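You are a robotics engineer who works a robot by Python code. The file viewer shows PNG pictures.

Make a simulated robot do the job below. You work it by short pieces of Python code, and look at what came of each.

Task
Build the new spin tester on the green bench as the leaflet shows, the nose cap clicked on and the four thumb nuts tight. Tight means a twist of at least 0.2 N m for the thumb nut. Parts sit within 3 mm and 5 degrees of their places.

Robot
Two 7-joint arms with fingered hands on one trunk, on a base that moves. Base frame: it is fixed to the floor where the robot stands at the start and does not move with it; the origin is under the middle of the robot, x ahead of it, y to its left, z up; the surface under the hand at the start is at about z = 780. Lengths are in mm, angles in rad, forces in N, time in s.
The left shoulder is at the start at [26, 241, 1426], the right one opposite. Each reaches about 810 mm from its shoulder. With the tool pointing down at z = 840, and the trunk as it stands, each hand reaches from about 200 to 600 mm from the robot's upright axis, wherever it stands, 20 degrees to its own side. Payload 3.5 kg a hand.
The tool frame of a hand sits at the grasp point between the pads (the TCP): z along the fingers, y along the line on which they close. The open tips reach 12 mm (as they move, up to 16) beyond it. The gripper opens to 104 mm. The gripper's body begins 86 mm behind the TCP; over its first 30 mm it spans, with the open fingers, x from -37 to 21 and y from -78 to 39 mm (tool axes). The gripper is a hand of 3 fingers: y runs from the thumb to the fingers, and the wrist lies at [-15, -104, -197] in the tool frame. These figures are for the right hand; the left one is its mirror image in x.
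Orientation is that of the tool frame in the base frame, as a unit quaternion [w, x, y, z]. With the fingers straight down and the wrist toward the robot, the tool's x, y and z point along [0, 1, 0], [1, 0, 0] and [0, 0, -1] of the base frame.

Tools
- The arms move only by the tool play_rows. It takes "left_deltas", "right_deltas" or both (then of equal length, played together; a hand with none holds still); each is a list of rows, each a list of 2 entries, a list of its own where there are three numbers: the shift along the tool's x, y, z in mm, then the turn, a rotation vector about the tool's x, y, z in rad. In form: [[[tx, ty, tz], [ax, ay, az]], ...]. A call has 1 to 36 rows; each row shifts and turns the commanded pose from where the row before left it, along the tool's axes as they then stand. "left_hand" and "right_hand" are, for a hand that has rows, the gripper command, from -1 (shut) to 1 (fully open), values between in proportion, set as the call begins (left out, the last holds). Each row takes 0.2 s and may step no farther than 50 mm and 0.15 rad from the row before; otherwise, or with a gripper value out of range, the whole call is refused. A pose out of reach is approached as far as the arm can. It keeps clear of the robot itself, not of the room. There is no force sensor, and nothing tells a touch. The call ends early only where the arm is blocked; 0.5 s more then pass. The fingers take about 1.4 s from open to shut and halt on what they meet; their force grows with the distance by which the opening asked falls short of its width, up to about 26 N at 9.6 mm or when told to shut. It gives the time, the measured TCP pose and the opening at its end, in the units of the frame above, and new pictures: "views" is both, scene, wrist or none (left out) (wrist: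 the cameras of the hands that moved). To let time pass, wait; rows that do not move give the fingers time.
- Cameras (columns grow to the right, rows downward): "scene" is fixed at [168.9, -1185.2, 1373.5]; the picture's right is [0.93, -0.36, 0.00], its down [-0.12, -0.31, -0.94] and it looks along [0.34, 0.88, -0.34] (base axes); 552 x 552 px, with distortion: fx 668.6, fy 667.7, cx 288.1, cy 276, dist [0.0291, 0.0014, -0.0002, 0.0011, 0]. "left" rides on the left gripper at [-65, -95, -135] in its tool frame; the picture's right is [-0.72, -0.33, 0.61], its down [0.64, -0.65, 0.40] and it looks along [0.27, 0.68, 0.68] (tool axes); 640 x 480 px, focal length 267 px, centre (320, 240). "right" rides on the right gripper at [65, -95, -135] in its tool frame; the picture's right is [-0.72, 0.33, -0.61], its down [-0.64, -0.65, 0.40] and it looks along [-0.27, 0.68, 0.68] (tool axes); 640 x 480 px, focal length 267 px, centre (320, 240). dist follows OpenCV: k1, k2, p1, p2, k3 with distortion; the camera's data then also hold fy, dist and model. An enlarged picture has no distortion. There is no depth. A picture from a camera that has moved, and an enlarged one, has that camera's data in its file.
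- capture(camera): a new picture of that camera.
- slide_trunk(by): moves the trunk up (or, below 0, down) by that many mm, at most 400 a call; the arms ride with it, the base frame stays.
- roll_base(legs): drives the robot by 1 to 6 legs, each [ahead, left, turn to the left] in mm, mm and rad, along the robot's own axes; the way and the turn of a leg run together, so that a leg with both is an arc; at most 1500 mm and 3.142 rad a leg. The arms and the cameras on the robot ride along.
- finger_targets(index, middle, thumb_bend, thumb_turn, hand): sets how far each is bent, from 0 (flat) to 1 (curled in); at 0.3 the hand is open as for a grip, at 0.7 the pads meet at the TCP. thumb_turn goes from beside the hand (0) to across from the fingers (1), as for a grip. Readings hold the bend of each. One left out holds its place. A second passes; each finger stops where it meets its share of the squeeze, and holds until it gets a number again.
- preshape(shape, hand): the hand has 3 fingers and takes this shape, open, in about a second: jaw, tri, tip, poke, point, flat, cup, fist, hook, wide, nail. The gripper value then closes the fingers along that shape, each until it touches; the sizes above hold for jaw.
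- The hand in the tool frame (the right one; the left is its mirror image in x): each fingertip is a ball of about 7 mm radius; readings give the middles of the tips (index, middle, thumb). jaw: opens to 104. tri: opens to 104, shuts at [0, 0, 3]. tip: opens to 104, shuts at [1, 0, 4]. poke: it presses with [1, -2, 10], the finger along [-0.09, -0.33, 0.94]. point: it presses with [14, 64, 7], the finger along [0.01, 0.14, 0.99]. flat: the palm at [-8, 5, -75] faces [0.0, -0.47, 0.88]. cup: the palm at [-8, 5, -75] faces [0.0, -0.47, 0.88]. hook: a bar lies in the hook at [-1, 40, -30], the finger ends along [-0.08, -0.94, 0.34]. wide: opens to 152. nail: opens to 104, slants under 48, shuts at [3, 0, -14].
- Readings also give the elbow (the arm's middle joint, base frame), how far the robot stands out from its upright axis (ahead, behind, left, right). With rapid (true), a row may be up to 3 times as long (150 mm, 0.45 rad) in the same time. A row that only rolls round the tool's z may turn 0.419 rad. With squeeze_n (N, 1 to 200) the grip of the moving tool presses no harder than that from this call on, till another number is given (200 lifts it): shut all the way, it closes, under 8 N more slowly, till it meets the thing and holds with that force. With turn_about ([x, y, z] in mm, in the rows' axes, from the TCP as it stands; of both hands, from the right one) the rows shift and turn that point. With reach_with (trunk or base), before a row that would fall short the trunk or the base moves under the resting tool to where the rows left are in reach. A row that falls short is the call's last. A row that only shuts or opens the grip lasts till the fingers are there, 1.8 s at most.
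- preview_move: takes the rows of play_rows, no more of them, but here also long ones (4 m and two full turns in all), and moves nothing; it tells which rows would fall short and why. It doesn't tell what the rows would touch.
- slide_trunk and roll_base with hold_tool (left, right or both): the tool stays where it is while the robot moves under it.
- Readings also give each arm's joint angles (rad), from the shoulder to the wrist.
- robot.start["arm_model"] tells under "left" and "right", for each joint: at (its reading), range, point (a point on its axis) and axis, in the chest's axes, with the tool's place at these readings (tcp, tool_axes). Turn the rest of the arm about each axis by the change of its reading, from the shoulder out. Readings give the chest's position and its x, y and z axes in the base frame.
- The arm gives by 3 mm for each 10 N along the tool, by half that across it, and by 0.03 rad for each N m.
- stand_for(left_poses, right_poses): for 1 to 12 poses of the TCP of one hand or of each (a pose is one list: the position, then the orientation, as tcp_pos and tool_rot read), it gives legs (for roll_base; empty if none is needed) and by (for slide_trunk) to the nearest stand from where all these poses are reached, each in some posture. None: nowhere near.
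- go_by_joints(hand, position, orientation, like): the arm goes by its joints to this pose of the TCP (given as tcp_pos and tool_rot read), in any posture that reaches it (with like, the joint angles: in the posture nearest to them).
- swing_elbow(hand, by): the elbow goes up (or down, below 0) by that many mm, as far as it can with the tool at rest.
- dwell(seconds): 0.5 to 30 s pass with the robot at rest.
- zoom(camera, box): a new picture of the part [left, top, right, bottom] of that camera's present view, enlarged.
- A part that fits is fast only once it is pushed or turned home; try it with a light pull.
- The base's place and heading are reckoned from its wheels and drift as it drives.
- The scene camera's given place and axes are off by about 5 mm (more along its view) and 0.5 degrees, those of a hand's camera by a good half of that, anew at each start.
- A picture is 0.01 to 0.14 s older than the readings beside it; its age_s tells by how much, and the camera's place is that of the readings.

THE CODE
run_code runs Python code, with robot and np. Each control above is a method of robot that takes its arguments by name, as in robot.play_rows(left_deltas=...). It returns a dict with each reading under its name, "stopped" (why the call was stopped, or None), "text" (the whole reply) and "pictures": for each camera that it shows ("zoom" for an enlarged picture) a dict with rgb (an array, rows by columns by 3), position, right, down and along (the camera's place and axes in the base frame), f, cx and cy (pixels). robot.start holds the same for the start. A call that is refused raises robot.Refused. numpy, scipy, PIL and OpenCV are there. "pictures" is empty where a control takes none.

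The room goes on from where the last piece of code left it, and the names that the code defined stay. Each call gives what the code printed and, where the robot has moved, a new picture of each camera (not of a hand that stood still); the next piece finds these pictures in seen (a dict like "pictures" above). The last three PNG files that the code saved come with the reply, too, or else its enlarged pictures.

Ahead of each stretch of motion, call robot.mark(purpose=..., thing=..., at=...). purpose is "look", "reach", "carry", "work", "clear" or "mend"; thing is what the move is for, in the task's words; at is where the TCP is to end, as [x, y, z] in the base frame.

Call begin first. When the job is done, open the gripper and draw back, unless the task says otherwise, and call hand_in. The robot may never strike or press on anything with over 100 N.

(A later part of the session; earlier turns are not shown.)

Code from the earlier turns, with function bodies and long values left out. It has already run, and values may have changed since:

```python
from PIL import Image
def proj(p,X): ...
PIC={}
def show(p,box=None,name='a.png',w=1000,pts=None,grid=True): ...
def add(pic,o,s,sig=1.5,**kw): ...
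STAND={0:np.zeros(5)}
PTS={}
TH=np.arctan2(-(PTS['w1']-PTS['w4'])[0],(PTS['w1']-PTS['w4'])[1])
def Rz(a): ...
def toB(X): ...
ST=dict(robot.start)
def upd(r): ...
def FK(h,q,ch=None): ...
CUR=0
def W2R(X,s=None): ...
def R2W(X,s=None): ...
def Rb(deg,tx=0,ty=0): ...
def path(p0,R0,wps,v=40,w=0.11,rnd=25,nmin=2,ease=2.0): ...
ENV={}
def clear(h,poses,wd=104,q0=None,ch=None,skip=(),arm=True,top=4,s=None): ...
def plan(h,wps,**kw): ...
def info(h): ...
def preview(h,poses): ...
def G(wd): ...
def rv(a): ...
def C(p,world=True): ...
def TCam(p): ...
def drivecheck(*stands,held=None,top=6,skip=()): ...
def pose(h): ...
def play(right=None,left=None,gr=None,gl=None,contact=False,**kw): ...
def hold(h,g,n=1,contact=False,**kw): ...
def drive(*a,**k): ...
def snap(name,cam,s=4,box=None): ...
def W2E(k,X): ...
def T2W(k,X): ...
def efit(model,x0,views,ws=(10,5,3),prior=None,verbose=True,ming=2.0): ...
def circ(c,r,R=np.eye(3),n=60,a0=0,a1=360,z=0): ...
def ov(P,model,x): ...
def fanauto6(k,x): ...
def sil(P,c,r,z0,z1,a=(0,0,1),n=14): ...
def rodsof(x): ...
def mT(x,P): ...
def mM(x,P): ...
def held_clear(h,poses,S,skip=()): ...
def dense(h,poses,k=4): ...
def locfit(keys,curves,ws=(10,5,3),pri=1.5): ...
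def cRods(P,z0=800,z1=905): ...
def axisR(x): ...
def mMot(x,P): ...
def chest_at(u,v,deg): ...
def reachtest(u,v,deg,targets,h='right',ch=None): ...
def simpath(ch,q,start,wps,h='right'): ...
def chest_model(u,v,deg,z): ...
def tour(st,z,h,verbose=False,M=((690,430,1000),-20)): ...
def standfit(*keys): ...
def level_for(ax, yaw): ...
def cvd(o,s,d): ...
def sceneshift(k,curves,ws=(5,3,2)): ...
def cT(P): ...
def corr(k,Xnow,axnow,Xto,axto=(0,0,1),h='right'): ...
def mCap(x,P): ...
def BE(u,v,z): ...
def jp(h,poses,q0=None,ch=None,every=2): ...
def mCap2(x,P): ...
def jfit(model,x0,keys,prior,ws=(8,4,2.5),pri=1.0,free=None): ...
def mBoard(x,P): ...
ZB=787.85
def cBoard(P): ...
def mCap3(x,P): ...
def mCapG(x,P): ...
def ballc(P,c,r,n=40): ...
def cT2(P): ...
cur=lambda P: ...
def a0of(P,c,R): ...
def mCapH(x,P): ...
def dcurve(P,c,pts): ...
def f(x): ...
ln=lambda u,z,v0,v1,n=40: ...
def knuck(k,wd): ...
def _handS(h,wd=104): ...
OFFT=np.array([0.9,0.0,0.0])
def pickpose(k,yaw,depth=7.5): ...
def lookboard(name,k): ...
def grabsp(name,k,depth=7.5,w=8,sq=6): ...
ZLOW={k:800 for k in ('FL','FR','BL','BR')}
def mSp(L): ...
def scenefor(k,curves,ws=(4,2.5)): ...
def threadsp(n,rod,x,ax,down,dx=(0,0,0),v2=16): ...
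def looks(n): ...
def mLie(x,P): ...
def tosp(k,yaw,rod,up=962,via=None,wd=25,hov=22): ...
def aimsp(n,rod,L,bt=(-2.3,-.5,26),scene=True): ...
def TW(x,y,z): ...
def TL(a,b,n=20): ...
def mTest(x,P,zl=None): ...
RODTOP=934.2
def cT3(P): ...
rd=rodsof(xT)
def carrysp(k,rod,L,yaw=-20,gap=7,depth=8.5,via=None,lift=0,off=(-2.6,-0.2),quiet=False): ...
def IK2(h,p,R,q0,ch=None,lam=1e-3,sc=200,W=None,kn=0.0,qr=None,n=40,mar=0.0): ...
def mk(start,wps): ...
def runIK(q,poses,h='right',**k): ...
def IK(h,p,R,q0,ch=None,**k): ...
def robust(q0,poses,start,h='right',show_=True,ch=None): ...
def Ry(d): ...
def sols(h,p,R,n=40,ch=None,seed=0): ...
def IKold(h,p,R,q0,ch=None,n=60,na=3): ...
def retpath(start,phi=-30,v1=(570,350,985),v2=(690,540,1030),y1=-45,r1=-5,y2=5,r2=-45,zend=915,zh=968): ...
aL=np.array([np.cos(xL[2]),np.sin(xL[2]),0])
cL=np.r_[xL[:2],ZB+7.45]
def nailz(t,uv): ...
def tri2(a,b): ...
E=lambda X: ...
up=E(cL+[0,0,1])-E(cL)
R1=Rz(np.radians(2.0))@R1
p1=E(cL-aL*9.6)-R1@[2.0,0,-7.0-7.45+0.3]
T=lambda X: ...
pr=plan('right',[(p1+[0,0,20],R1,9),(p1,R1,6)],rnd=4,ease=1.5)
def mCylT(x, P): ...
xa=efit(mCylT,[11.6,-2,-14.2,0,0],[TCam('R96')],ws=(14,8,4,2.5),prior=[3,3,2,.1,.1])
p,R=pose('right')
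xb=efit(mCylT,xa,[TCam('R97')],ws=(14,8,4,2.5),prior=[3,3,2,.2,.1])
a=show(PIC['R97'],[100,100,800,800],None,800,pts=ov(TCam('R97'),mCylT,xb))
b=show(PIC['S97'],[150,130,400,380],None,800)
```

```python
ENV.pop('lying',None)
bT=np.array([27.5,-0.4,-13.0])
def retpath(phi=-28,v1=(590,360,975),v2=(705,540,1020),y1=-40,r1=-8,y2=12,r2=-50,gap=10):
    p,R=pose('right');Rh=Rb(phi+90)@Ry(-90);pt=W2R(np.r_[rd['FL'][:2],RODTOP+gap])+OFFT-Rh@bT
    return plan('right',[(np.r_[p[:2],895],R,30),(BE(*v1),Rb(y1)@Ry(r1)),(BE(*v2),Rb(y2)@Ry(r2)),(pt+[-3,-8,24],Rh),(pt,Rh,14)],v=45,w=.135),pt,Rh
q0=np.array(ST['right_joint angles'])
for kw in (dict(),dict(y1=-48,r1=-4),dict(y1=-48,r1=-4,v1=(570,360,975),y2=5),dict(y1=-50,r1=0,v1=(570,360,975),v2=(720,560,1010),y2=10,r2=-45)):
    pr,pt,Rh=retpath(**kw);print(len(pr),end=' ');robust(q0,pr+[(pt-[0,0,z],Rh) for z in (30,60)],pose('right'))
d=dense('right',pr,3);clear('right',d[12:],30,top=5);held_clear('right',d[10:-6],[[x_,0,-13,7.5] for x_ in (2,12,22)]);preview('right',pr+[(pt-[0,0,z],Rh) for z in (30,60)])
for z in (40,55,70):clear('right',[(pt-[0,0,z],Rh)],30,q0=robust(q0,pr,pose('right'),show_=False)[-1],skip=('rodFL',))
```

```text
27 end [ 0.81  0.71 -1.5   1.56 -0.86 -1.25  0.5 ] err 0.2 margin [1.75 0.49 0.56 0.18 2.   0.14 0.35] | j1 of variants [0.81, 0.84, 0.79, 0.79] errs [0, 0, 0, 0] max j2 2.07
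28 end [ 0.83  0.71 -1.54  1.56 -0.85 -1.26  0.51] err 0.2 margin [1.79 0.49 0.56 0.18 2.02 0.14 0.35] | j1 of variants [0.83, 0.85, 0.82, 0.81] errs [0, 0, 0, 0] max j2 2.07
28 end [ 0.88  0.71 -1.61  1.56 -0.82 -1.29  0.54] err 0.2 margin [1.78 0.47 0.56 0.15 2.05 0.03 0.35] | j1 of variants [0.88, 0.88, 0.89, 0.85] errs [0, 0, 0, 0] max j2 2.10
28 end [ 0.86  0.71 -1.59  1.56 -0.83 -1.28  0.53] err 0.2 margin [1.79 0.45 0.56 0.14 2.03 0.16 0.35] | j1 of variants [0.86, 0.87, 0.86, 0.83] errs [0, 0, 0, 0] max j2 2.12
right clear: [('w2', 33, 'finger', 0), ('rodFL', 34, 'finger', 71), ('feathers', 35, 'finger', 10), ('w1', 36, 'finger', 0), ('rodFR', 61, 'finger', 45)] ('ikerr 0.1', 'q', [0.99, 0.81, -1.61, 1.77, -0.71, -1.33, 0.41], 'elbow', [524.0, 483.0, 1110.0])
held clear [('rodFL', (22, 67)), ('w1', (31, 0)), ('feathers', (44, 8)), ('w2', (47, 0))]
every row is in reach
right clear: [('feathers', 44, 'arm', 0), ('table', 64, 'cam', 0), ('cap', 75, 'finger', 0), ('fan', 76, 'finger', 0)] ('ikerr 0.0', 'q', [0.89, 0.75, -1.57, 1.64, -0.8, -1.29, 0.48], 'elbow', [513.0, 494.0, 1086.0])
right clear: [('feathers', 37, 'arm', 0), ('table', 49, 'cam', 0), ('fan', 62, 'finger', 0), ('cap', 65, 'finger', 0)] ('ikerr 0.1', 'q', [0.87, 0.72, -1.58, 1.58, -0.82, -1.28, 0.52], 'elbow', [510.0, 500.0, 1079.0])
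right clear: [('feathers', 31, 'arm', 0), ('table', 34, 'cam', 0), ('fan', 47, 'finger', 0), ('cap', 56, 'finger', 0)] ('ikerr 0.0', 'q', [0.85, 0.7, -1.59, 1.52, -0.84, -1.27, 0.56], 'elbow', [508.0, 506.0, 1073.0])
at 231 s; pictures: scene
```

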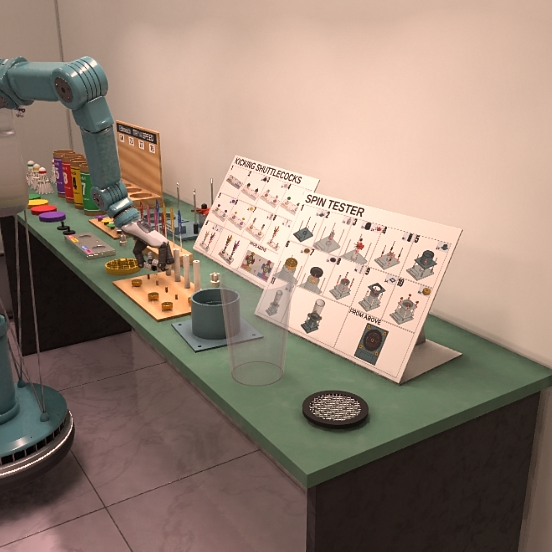

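```python
pr,pt,Rh=retpath(y1=-48,r1=-4)
d=dense('right',pr,3);clear('right',d[12:],30,top=4)
robot.mark(purpose='carry',thing='short black spacer',at=[float(a) for a in pt])
r=play(right=pr)
snap('R98w','right',4);snap('R98','right',6,[230,200,390,360]);snap('S98','scene',6,[150,145,242,237])
locfit(['R98w','R98'],cT3,ws=(14,7,3))
P=C('R98w');show(PIC['R98w'],name='b.png',w=1100,pts=[proj(P,c) for c in cT3(P)])
xb=efit(mCylT,xb,[TCam('R98')],ws=(14,8,4,2.5),prior=[3,3,2,.2,.1])
a=show(PIC['R98'],[100,100,900,900],None,800,pts=ov(TCam('R98'),mCylT,xb));b=show(PIC['S98'],[70,100,320,350],None,800);Image.fromarray(np.hstack([a,b])).save('a.png')
```

```text
right clear: [('w2', 30, 'finger', 0), ('feathers', 32, 'finger', 7), ('rodFL', 34, 'finger', 71), ('w1', 35, 'finger', 0)] ('ikerr 0.1', 'q', [0.95, 0.81, -1.57, 1.77, -0.72, -1.31, 0.39], 'elbow', [520.0, 482.0, 1106.0])
right meas-cmd [-1.  -0.5  0.4] [ 0.2  -0.01 -0.16]
right t 236.4 tcp [623.18 866.84 972.01] benchW [792.2 733.5 972. ] yaw/tilt [ 61.87  -0.16 -89.96] w 10.9 q [0.895, 0.806, -1.499, 1.775, -0.745, -1.292, 0.365] elbowB [ 515.  482. 1098.] tips [[3.2, 10.8, -14.6], [-7.6, -3.4, -52.0], [3.4, -15.3, -15.1]]
R98w nz [-0.99 -0.47  0.09] [ 0.1  -0.11  0.3 ] inl 175 / 194
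b.png origin 0 0 scale 0.4297
fit [ 12.97  -1.22 -13.04  -0.07   0.03] inliers 47 of 100 rms 0.58
at 236 s; pictures: scene, right, b.png, a.png
```

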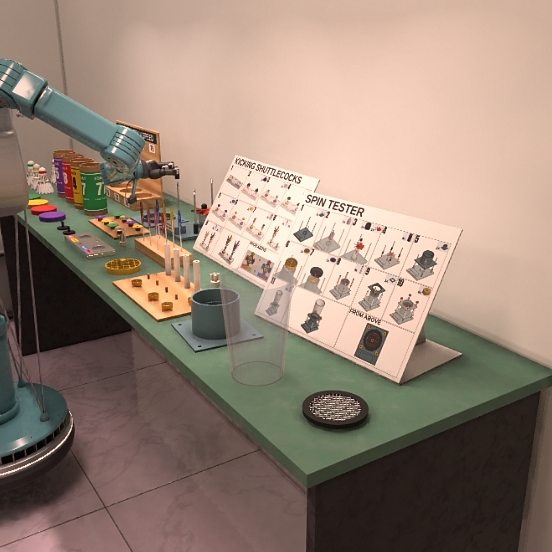

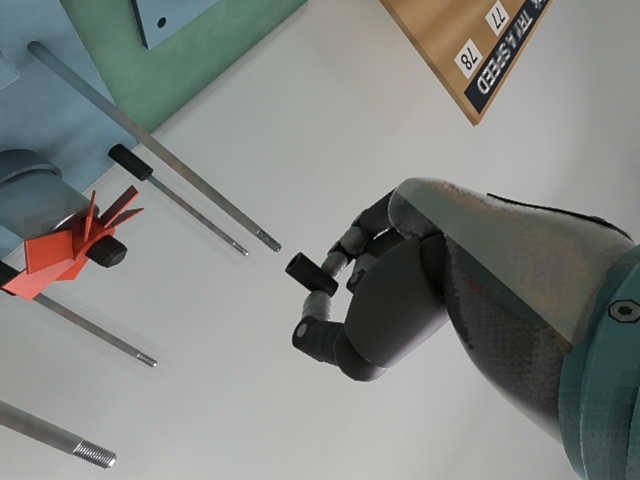

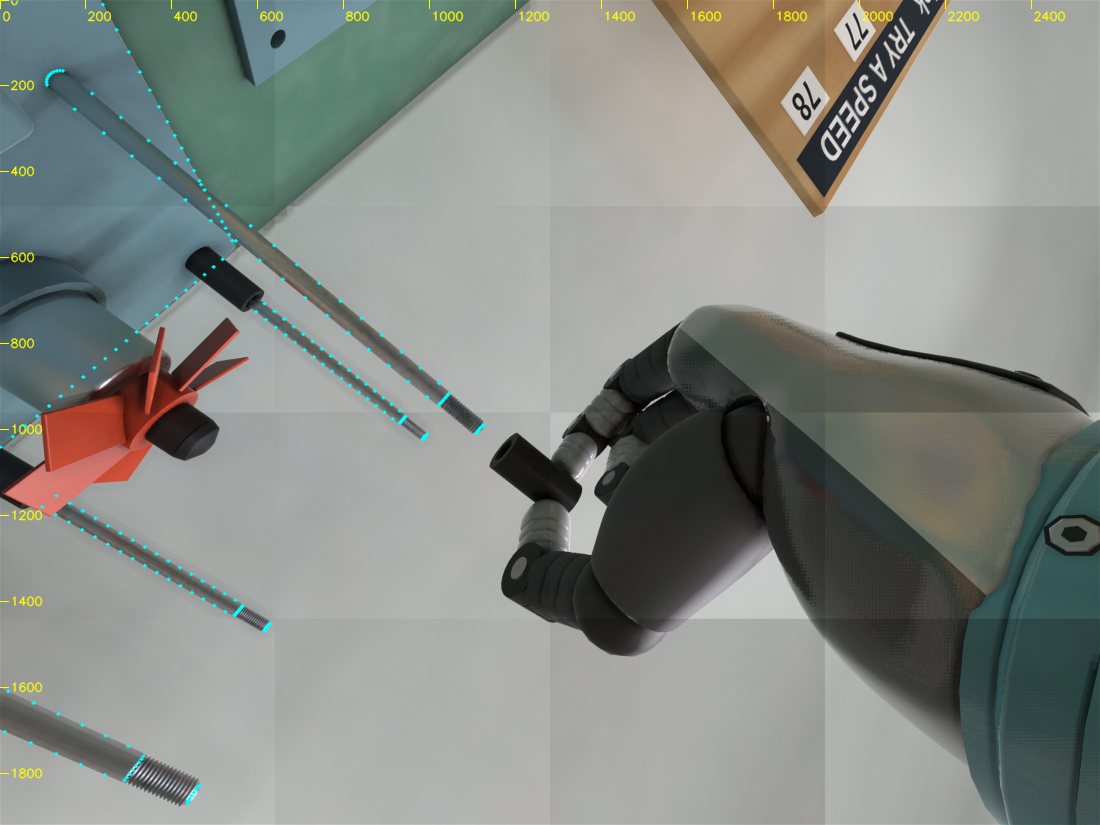

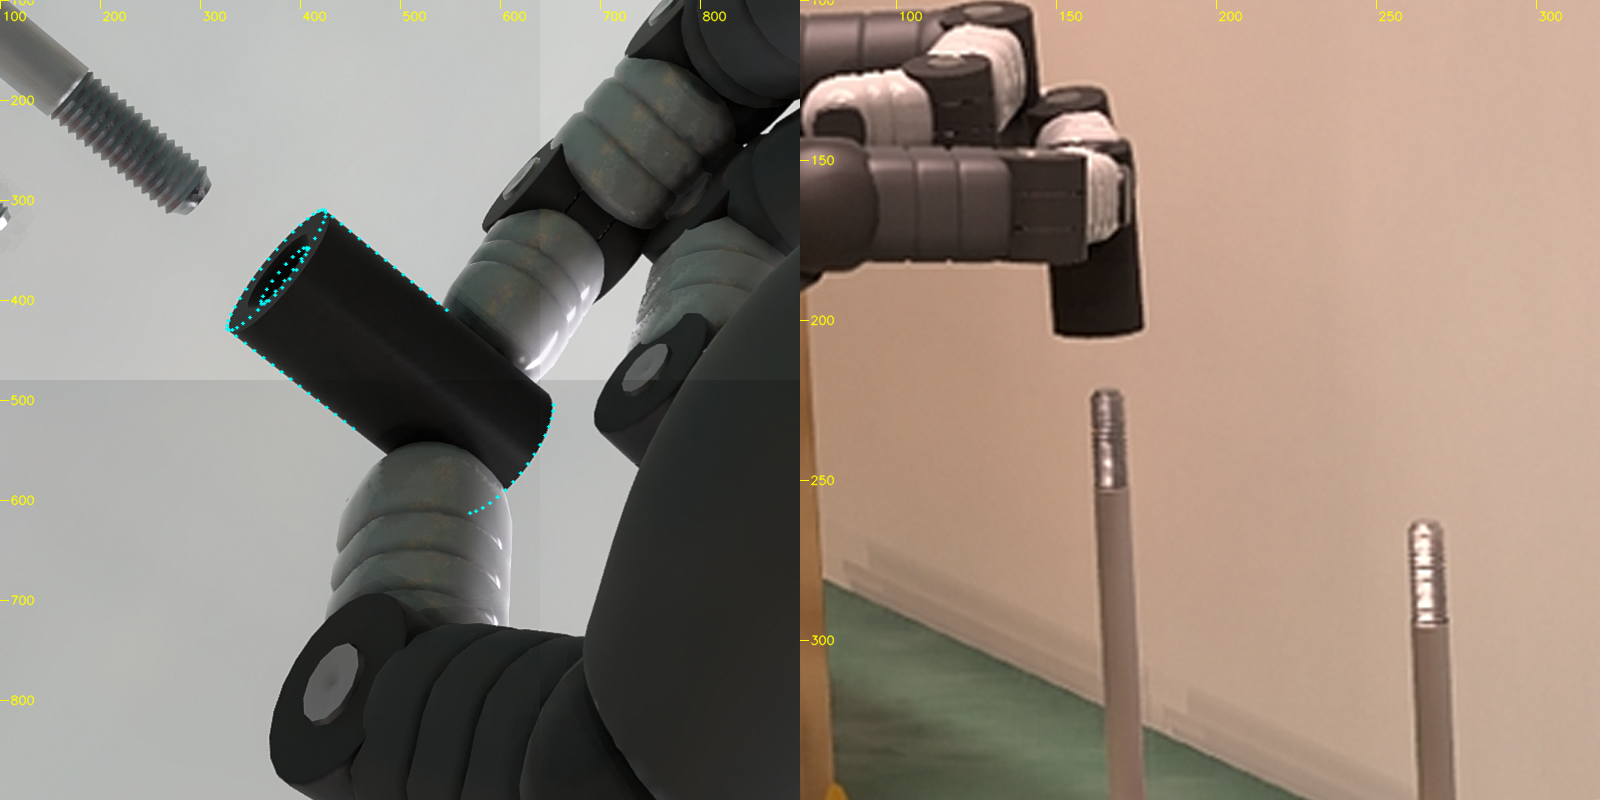

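```python
P=C('R98');rp=rd['FL']
S=scenefor('S98',lambda P:sil(P,rp,2.95,885,912,n=20)+sil(P,rp,2.9,919,931,n=12))
def mSp2(x,P):
    R=axisR(x[3:5]);c=x[:3];a=R[:,2];a0=a0of(P,c,R)
    if P['cam']=='scene':return sil(P,c,7.45,1,11,a,14)+[circ(c,7.45,R,12,a0-60,a0+60)]
    return sil(P,c,7.45,1,17,a,14)+[circ(c,7.45,R,20,a0+100,a0+260),circ(c+a*30,7.45,R,12,a0-10,a0+65)]
x=efit(mSp2,np.r_[T2W('R98',[28,-.8,-12]),0,0],[P,S],ws=(12,6,3,2),prior=[3,3,3,.1,.1]);ax=axisR(x[3:5])[:,2]
print((x[:3]-np.r_[rp[:2],RODTOP]).round(2),ax.round(3))
rc=lambda P:sil(P,rp,2.95,890,932,n=24)+[circ(np.r_[rp[:2],RODTOP],1.9,n=12)]
a=show(PIC['R98'],[150,150,700,700],None,800,pts=[proj(P,c) for c in mSp2(x,P)+rc(P)]);b=show(PIC['S98'],[110,140,230,260],None,800,pts=[proj(S,c) for c in mSp2(x,S)+rc(S)]);Image.fromarray(np.hstack([a,b])).save('a.png')
```

```text
scene shift [-0.08]
fit [599.95 890.75 944.74  -0.    -0.02] inliers 71 of 100 rms 0.17
[-0.83 -0.79 10.54] [-0.02  0.    1.  ]
at 236 s; pictures: a.png
```

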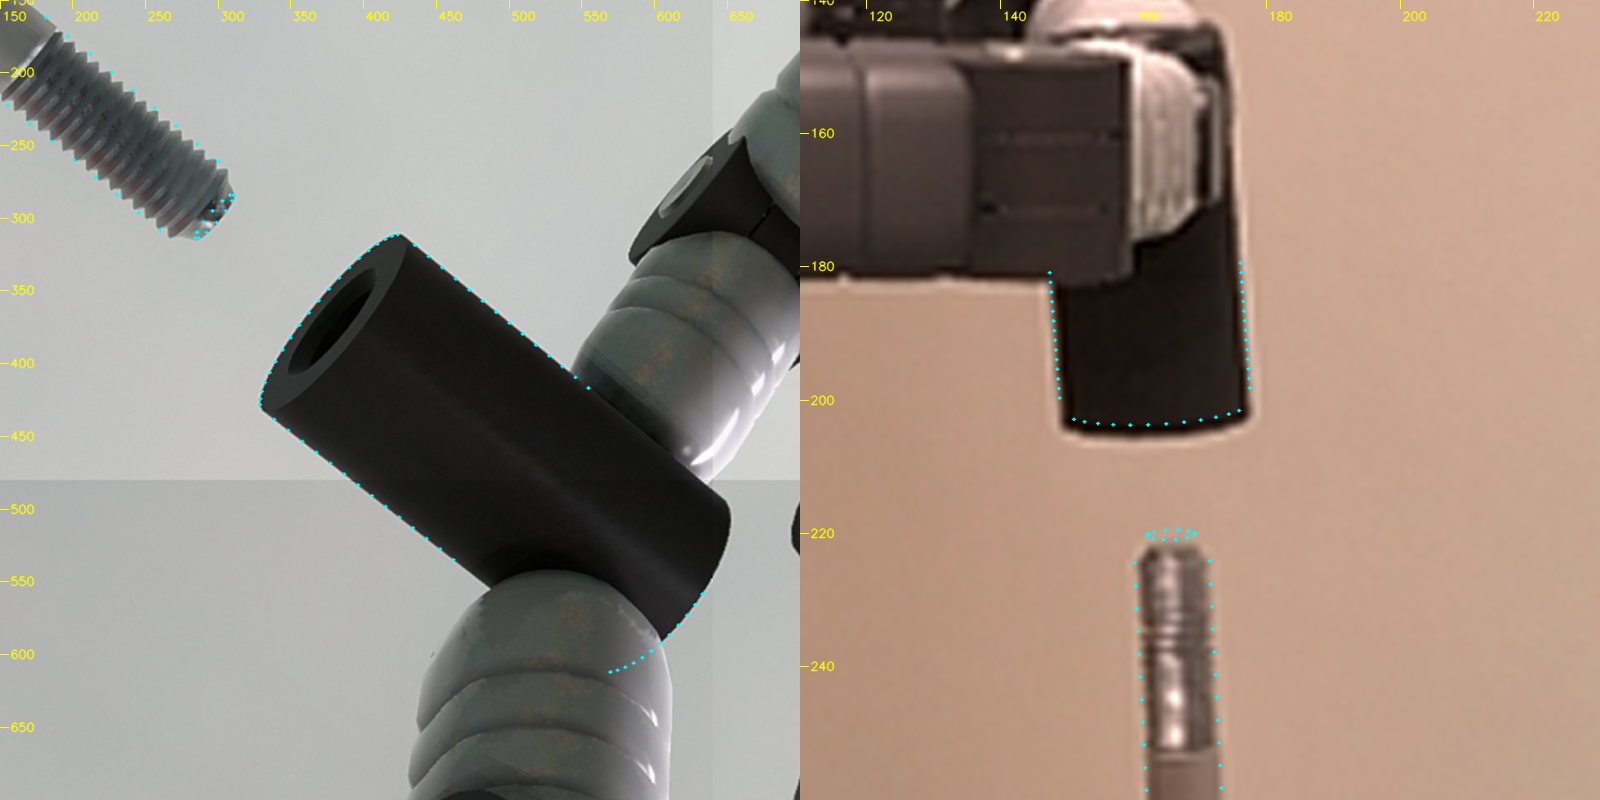

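```python
pr=threadsp(98,'FL',x,ax,52,v2=16)
clear('right',pr,30,skip=('rodFL',));preview('right',pr)
robot.mark(purpose='carry',thing='short black spacer',at=[float(a) for a in pr[-1][0]])
r=play(right=[(0.5*(pose('right')[0]+pr[0][0]),pr[0][1])]+pr)
snap('R99w','right',4)
show(PIC['R99w'],[600,500,1800,1700],'a.png',900)
```

```text
right clear: [('feathers', 35, 'arm', 7), ('table', 48, 'cam', 7), ('fan', 57, 'finger', 7), ('cap', 61, 'finger', 7)] ('ikerr 0.1', 'q', [0.83, 0.72, -1.53, 1.58, -0.82, -1.25, 0.51], 'elbow', [506.0, 499.0, 1074.0])
every row is in reach
right meas-cmd [0.8 0.6 0.4] [ 0.08 -0.    0.07]
right t 238.7 tcp [625.04 867.78 911.89] benchW [794.2 734.1 911.9] yaw/tilt [ 61.9   -0.06 -88.56] w 10.9 q [0.836, 0.717, -1.538, 1.569, -0.824, -1.251, 0.515] elbowB [ 506.  499. 1074.] tips [[3.2, 10.8, -14.6], [-7.6, -3.4, -52.0], [3.4, -15.3, -15.1]]
a.png origin 600 500 scale 0.75
at 239 s; pictures: scene, right, a.png
```

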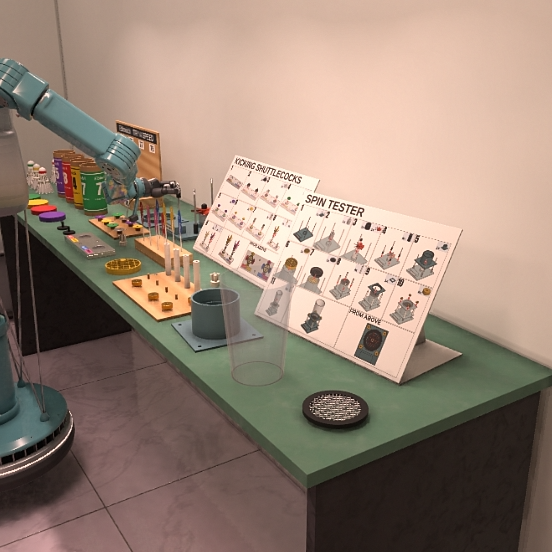

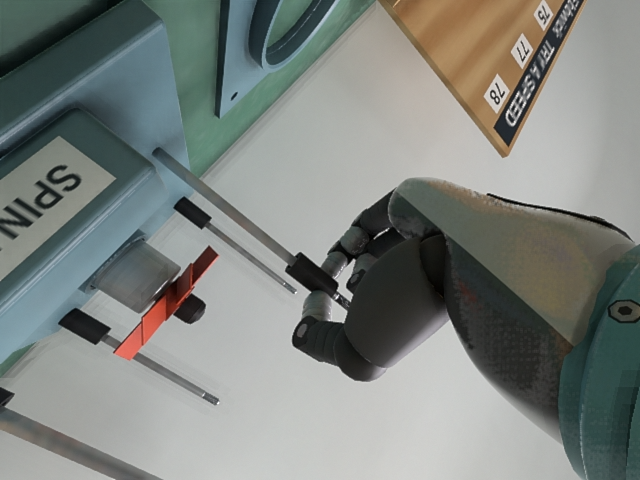

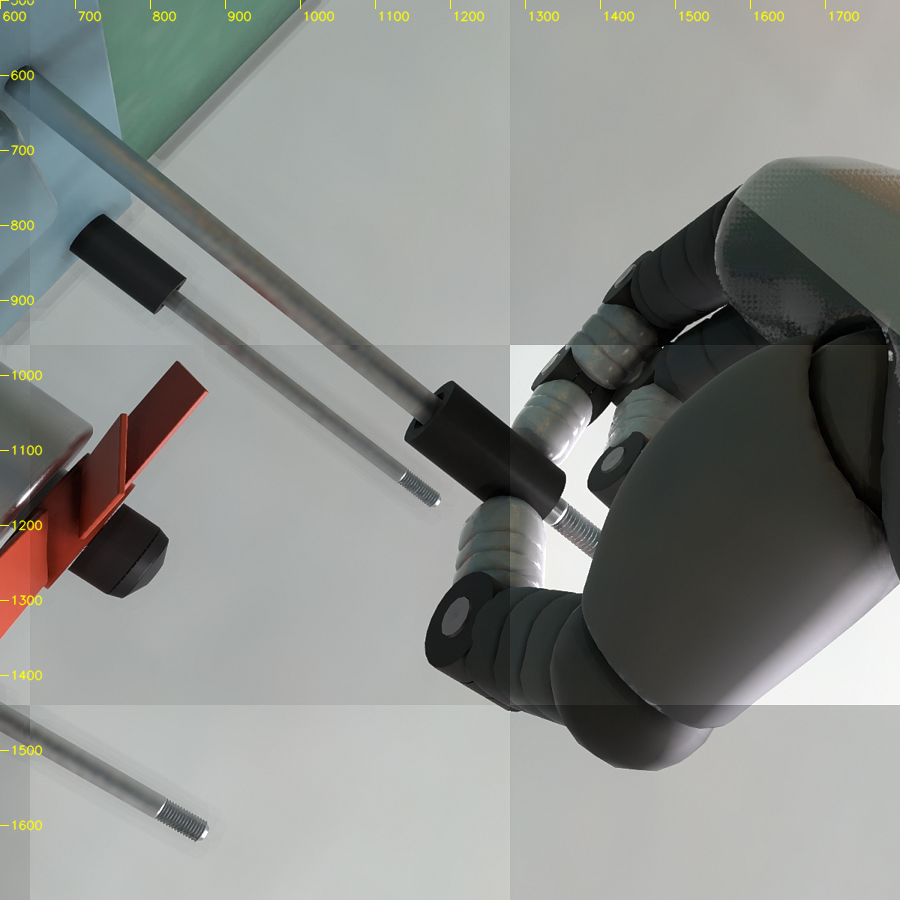

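```python
p,R=pose('right')
robot.mark(purpose='clear',thing='short black spacer',at=[float(a) for a in p-R[:,2]*45])
r=hold('right',G(30),1,squeeze_n=200)
ZLOW['FL']=828;ENV['sFL']=('c',toB(rd['FL'])[:2],7.5,793,824)
snap('R100w','right',4);locfit(['R100w'],cT3);P=C('R100w')
show(PIC['R100w'],[0,300,1700,1900],'a.png',1000,pts=[proj(P,circ(np.r_[rd[k][:2],823.8],7.45,n=30)) for k in rd])
p,R=pose('right');q0=np.array(ST['right_joint angles'])
for tgt in ((634,384,1000,-20),(660,420,1000,-20),(680,460,1000,-15)):
    pr=plan('right',[(p-R[:,2]*30+[0,0,25],R,20),(p-R[:,2]*40+[0,0,75],R),(BE(710,590,1020),Rb(15)@Ry(-35)),(BE(*tgt[:3]),Rb(tgt[3]))],v=42,w=.13)
    print(tgt,len(pr),end=' ');Q=robust(q0,pr,pose('right'));print(toB(R2W(FK('right',Q[-1])[2][3])))
clear('right',dense('right',pr),30,top=6)
```

```text
right meas-cmd [0.4 0.3 0.2] [0.03 0.   0.02]
right t 239.9 tcp [625.18 867.9  911.96] benchW [794.4 734.2 912. ] yaw/tilt [ 61.91  -0.08 -88.56] w 29.4 q [0.836, 0.716, -1.538, 1.569, -0.822, -1.251, 0.515] elbowB [ 506.  499. 1074.] tips [[2.1, 22.3, -13.7], [-8.1, -3.9, -48.1], [1.6, -22.5, -15.2]]
R100w nz [-1.06 -0.67 -1.07] [ 0.03 -0.11  0.31] inl 145 / 153
a.png origin 0 300 scale 0.5882
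(634, 384, 1000, -20) 22 end [ 0.65  2.12 -1.19  2.18  0.78 -0.6   1.53] err 0.2 margin [1.71 0.44 1.03 0.21 2.04 0.24 1.47] | j1 of variants [0.65, 0.77, -0.58, 0.62] errs [0, 0, 0, 0] max j2 2.12
[ 328.05  326.98 1374.81]
(660, 420, 1000, -20) 22 end [ 0.61  2.   -1.04  2.18  0.82 -0.76  1.53] err 0.2 margin [1.7  0.56 1.03 0.24 2.04 0.24 1.47] | j1 of variants [0.61, 0.77, -0.5, 0.58] errs [0, 0, 0, 0] max j2 2.00
[ 354.52  323.52 1352.43]
(680, 460, 1000, -15) 21 end [ 0.57  1.89 -0.91  2.17  0.85 -0.85  1.45] err 0.2 margin [1.7  0.67 1.03 0.27 2.01 0.24 1.56] | j1 of variants [0.57, 0.76, -0.39, 0.53] errs [0, 0, 0, 0] max j2 1.89
[ 377.03  322.6  1328.34]
right clear: [('rodFL', 10, 'finger', 8), ('feathers', 36, 'arm', 0), ('table', 49, 'cam', 0), ('fan', 58, 'finger', 0), ('cap', 62, 'finger', 0), ('shaft', 71, 'finger', 0)] ('ikerr 0.1', 'q', [0.59, 1.89, -0.92, 2.17, 0.85, -0.85, 1.44], 'elbow', [376.0, 322.0, 1327.0])
at 240 s; pictures: scene, right, a.png
```

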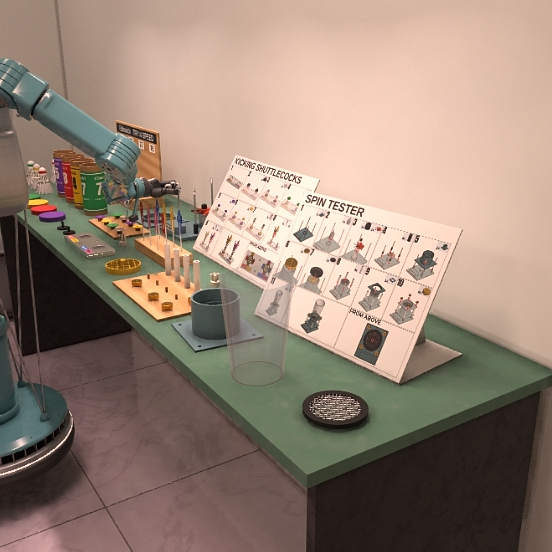

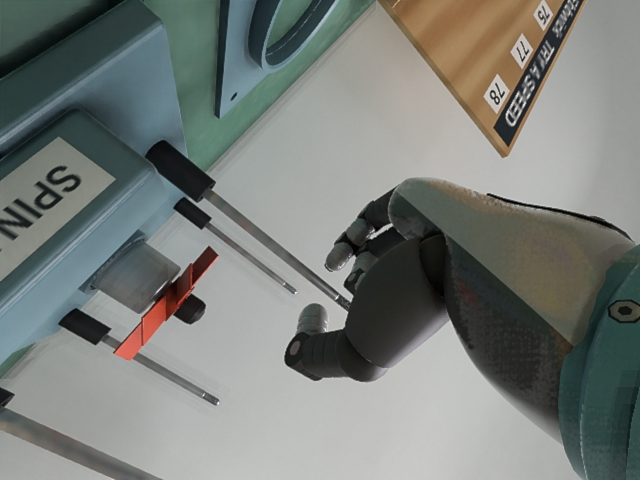

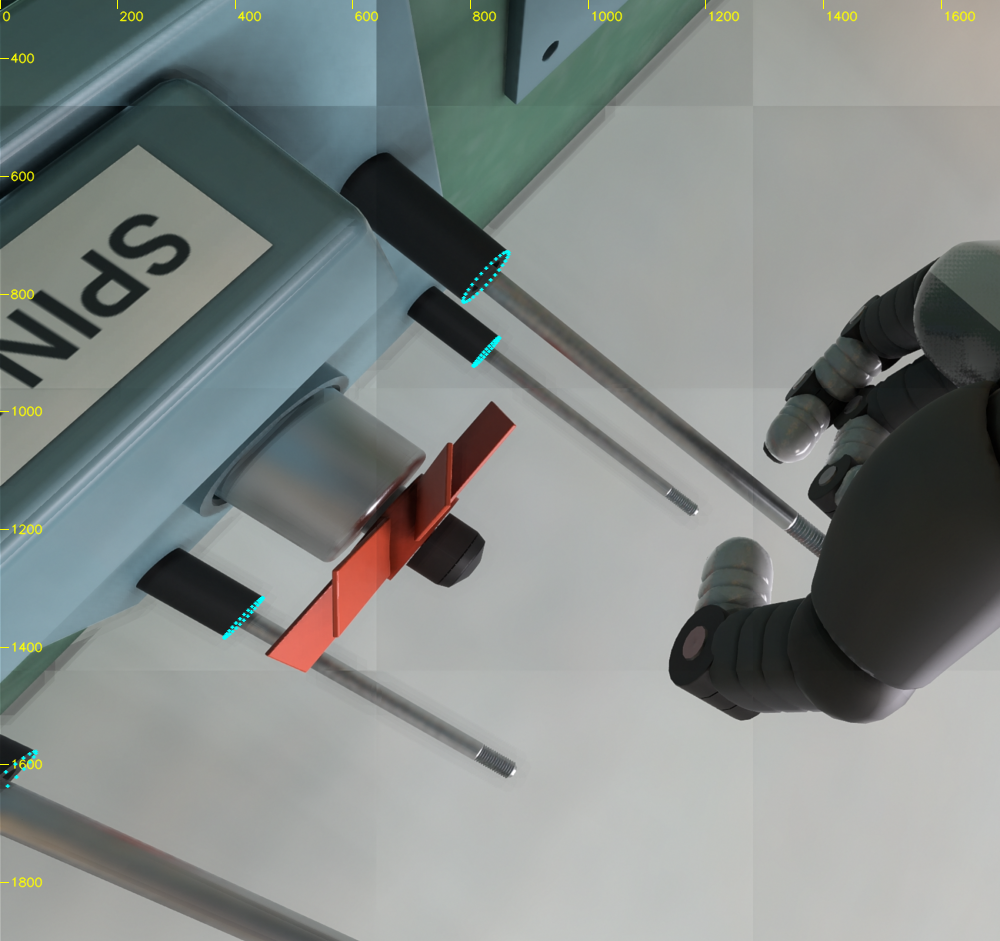

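```python
p,R=pose('right');q0=np.array(ST['right_joint angles'])
tgt=(690,600,1000,-8)
pr=plan('right',[(p-R[:,2]*28+[0,0,25],R,20),(p-R[:,2]*40+[0,0,70],R),(BE(*tgt[:3]),Rb(tgt[3]))],v=42,w=.13)
Q=robust(q0,pr,pose('right'));print(len(pr),toB(R2W(FK('right',Q[-1])[2][3])));clear('right',dense('right',pr),30,top=6);preview('right',pr)
dn=path(*pr[-1],[(pr[-1][0]-[0,0,155],pr[-1][1])]);robust(Q[-1],dn,pr[-1])
DC=np.mean([PTS[k] for k in ('dFL','dFR','dBL','dBR')],0);print(toB(DC),toB(R2W(np.r_[ST['robot x, y, heading'][:2],0])),np.degrees(ST['robot x, y, heading'][2]+STAND[CUR][2]-TH))
```

```text
end [ 0.5   1.32 -0.51  2.24  0.72 -1.45  1.29] err 0.2 margin [1.65 1.12 1.03 0.25 2.04 0.3  1.71] | j1 of variants [0.5, 0.76, 0.24, 0.44] errs [0, 0, 0, 0] max j2 1.32
20 [ 446.08  354.85 1184.09]
right clear: [('rodFL', 10, 'finger', 8), ('feathers', 36, 'arm', 0), ('table', 49, 'cam', 0), ('fan', 58, 'finger', 0), ('cap', 62, 'finger', 0), ('shaft', 71, 'finger', 0)] ('ikerr 0.1', 'q', [0.5, 1.32, -0.51, 2.24, 0.72, -1.45, 1.29], 'elbow', [446.0, 355.0, 1184.0])
every row is in reach
end [ 0.29  1.12 -0.69  1.98  0.33 -1.17  1.38] err 0.1 margin [1.44 1.24 1.88 0.27 2.14 0.55 1.63] | j1 of variants [0.29, 0.3, 0.28, 0.28] errs [0, 0, 0, 0] max j2 1.32
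[499.29 -38.94 784.94] [145.72 803.6    0.  ] 21.65119624489155
at 240 s; pictures: scene
```

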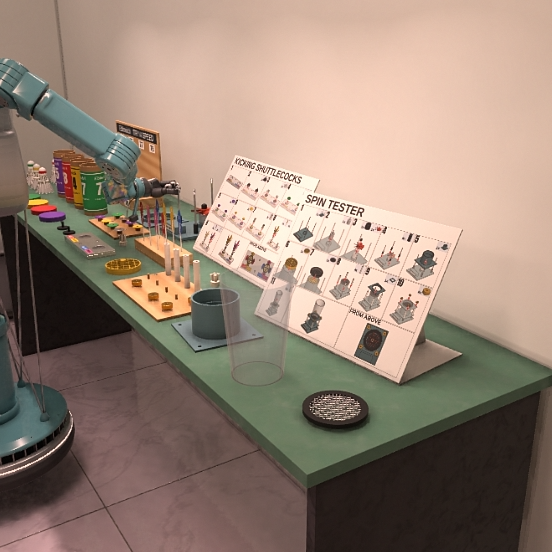

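```python
tgt=(692,615,1000,-8)
pr=plan('right',[(p-R[:,2]*28+[0,0,25],R,20),(p-R[:,2]*40+[0,0,70],R),(BE(*tgt[:3]),Rb(tgt[3]))],v=42,w=.13)
robot.mark(purpose='clear',thing='short black spacer',at=[float(a) for a in pr[-1][0]])
r=play(right=pr)
db=toB(DC);stD=(145.7+db[0]-tgt[0],803.6+db[1]-tgt[1],21.65);print(stD)
drivecheck(stD)
```

```text
right meas-cmd [-0.9 -0.9  0.5] [ 0.    0.15 -0.12]
right t 244.3 tcp [ 548.1   729.92 1000.4 ] benchW [ 691.2  614.5 1000.4] yaw/tilt [-8.09  0.12  0.01] w 29.5 q [0.506, 1.213, -0.468, 2.234, 0.677, -1.553, 1.246] elbowB [ 456.  369. 1157.] tips [[2.1, 22.3, -13.7], [-8.1, -3.9, -48.1], [1.6, -22.5, -15.2]]
(np.float64(-47.0117464807297), np.float64(149.6605163788072), 21.65)
[('feathers', (56, 'rfinger', [122.0, 722.0])), ('table', (64, 'torso', [146.0, 804.0])), ('rodFR', (82, 'rfinger', [146.0, 804.0])), ('leafK', (111, 'rfinger', [130.0, 749.0])), ('w2', (117, 'rfinger', [41.0, 449.0])), ('w3', (117, 'rfinger', [25.0, 395.0]))]
at 244 s; pictures: scene, right, 1189_zoom.png
```

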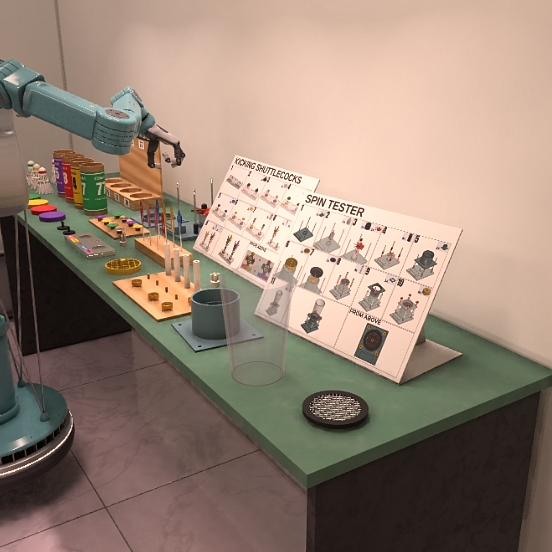

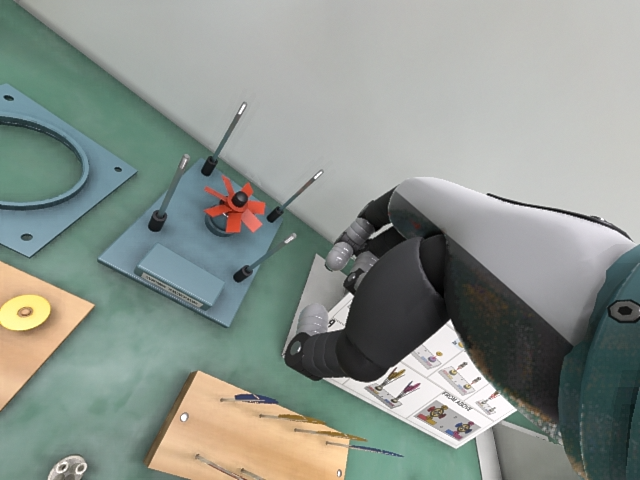

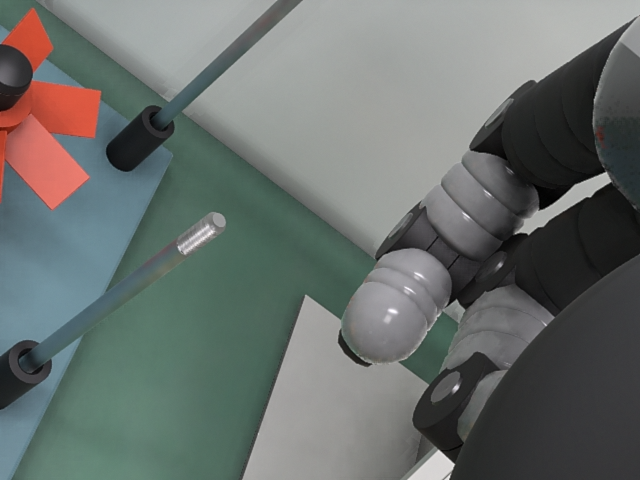

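```python
snap('R101','right',4);locfit(['R101'],cT3)
robot.mark(purpose='reach',thing='duct',at=[float(a) for a in W2R(DC)+[0,0,60]])
r=drive(stD)
r=upd(robot.preshape(shape='wide',hand='right'));info('right')
snap('R102','right',4);P=C('R102')
show(PIC['R102'],name='a.png',w=1300,pts=[proj(P,np.array([PTS[k] for k in ('dFL','dFR','dBL','dBR','w4','w3','nutA','nutD','scr1','bdFR','bdBR')]))])
```

```text
R101 nz [-1.28  0.36 -0.74] [-0.17 -0.22  0.21] inl 188 / 214
legs [[-420.4, -536.69, -0.0]] at [-74.7, 134.4, 0.585] [-43.66 147.43   0.  ] stand 4 chest [-45.8, 157.4, 1256.8] [495.0, 240.0, 588.0, 594.0]
right t 249.3 tcp [497.05  65.1  999.38] benchW [507.7 -26.6 999.4] yaw/tilt [-7.8   0.04 -0.04] w 148.3 q [0.506, 1.21, -0.471, 2.234, 0.674, -1.555, 1.244] elbowB [ 273. -273. 1155.] tips [[6.1, 80.7, -14.6], [-12.2, 77.0, -10.1], [0.4, -81.7, -12.4]]
a.png origin 0 0 scale 0.5078
at 249 s; pictures: scene, right, left, a.png
```

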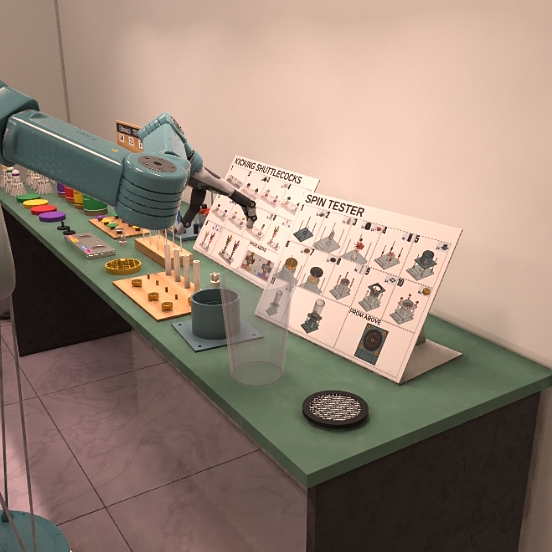

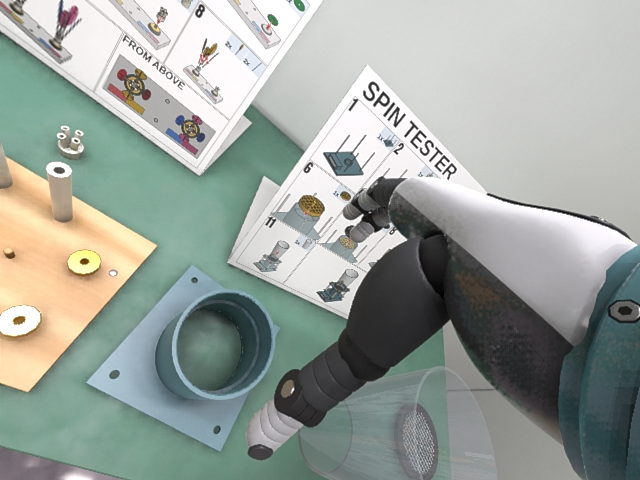

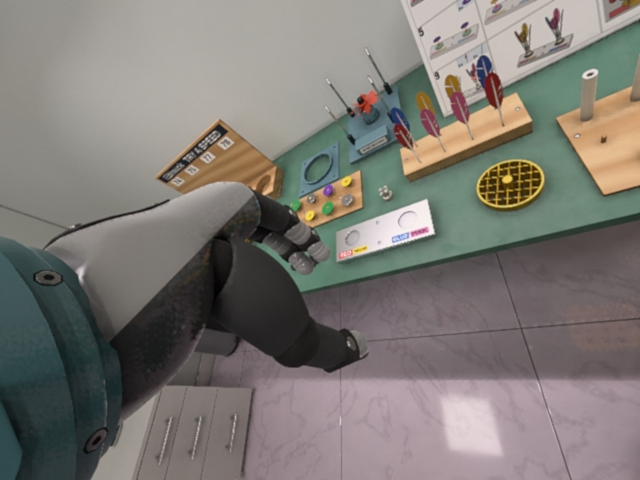

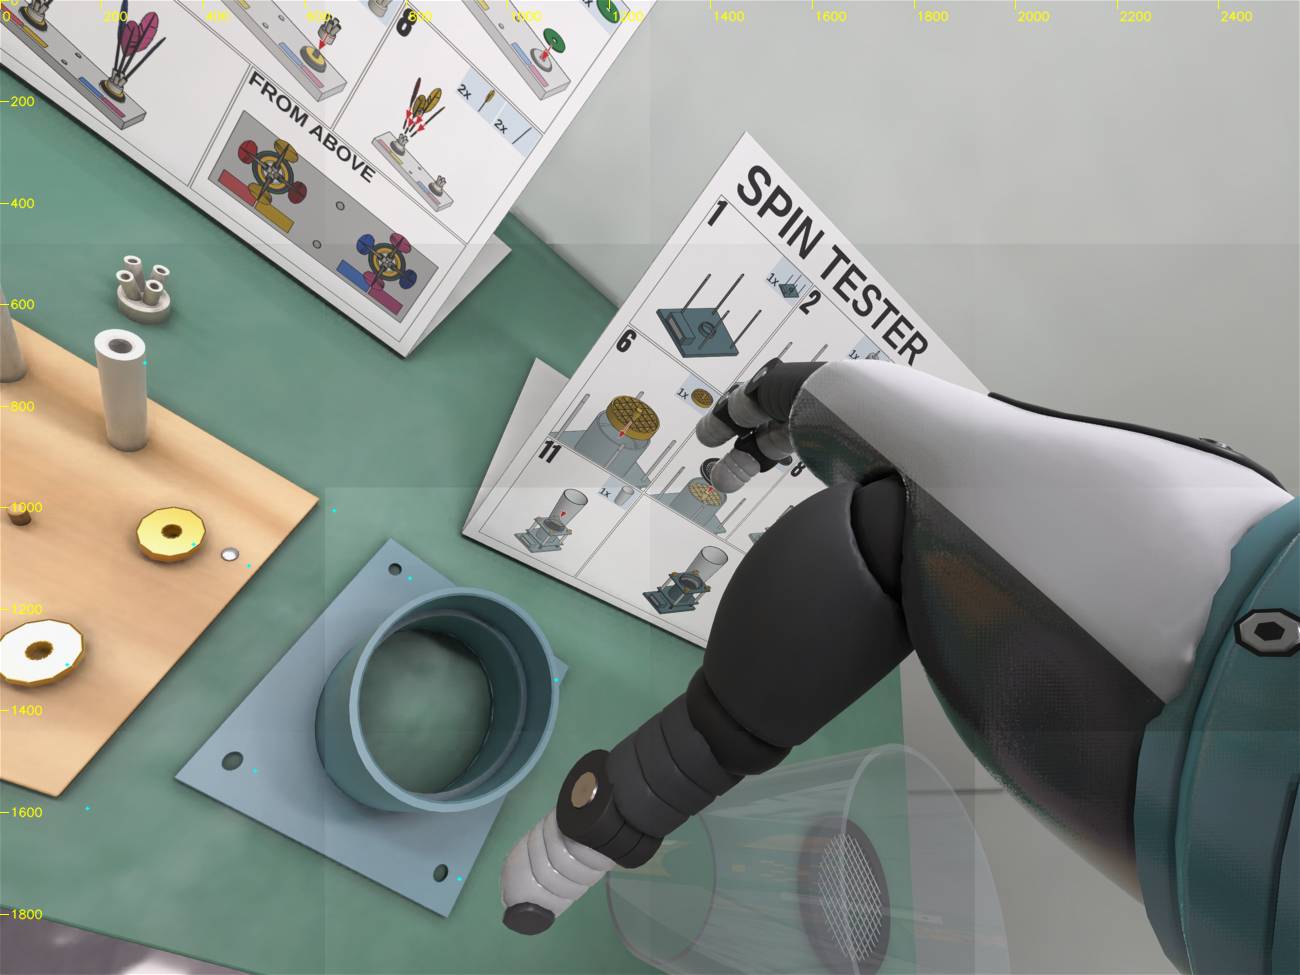

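```python
add('R102',(0,0),0.5078,2,dFL=(233,761),dFR=(441,873),dBL=(395,569),w4=(120,345),nutA=(39,650),nutD=(171,531),scr1=(230,553),bdFR=(59,796),bdBR=(318,498))
standfit('R102')
def Rot3(x): return rv(np.array([x[0],x[1],0.]))@Rz(x[2])
def mDuct(x,P,g):
    # x: centre of plate top (3), tilts (2), yaw ; g: Ro,Ri,H,half,hole r,ledge z,ledge r
    Ro,Ri,H,hw,hr,lz,lr=g;R=Rot3(x[3:6]);c=x[:3];a=R[:,2];a0=a0of(P,c,R);d=R.T@(P['position']-c)
    out=[circ(c+a*H,Ro,R,48),circ(c+a*H,Ri,R,48),circ(c,Ro,R,20,a0-50,a0+50)]+sil(P,c,Ro,5,H-10,a,8)
    if d[2]>1.5*H and P['cam']!='scene':out+=[circ(c+a*lz,Ri,R,12,a0+140,a0+220),circ(c+a*lz,lr,R,12,a0+140,a0+220)]
    for sx,sy in ((1,1),(1,-1),(-1,1),(-1,-1)):
        if (sx*d[0]+sy*d[1])/np.hypot(d[0],d[1])>-1.0:out.append(circ(c+R@[60*sx,60*sy,0],hr,R,14))
    for k in range(4):
        Rk=R@Rz(k*np.pi/2);dk=Rk.T@(P['position']-c)
        if dk[0]>-30:out.append(np.linspace(c+Rk@[hw,-hw+6,-4 if dk[0]>hw else 0],c+Rk@[hw,hw-6,-4 if dk[0]>hw else 0],16))
    return out
snap('S102','scene',6,[160,270,252,362])
yawD=np.arctan2(*(PTS['dBL']-PTS['dFL']+PTS['dBR']-PTS['dFR'])[1::-1])
z0=np.r_[DC[:2],784.6,yawD,50.5,47,76,70,3.7,58,44]
fD=lambda z,P:mDuct(np.r_[z[:3],0,0,z[3]],P,z[4:])
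zD=jfit(fD,z0,['R102','S102','R1','R0'],[3,3,1,.05,3,3,5,4,1,8,4],ws=(14,8,4,2.5),free=['R102','R1']);print(zD.round(2),np.degrees(zD[3]-TH))
P=C('R102');show(PIC['R102'],[300,1000,1200,1850],'a.png',1200,pts=ov(P,fD,zD));show(PIC['S102'],name='b.png',w=900,pts=ov(C('S102'),fD,zD))
```

```text
stand 4 [ 5.  -3.5] 1.26 nz [ 0.  -0.  -0.1] res 1.9 robot at [-39.6 142.8   0. ]
R102 [ 0.04  0.02 -0.02] [-0.08 -0.03  0.1 ]
R1 [-0.68  0.05  0.09] [-0.08 -0.01  0.01]
inl 573 659
[495.97  70.53 784.93   0.11  50.74  46.72  75.25  74.38   3.83  46.06  46.75] -6.049774272437604
a.png origin 300 1000 scale 1.3333
b.png origin 0 0 scale 1.6304
at 249 s; pictures: a.png, b.png
```

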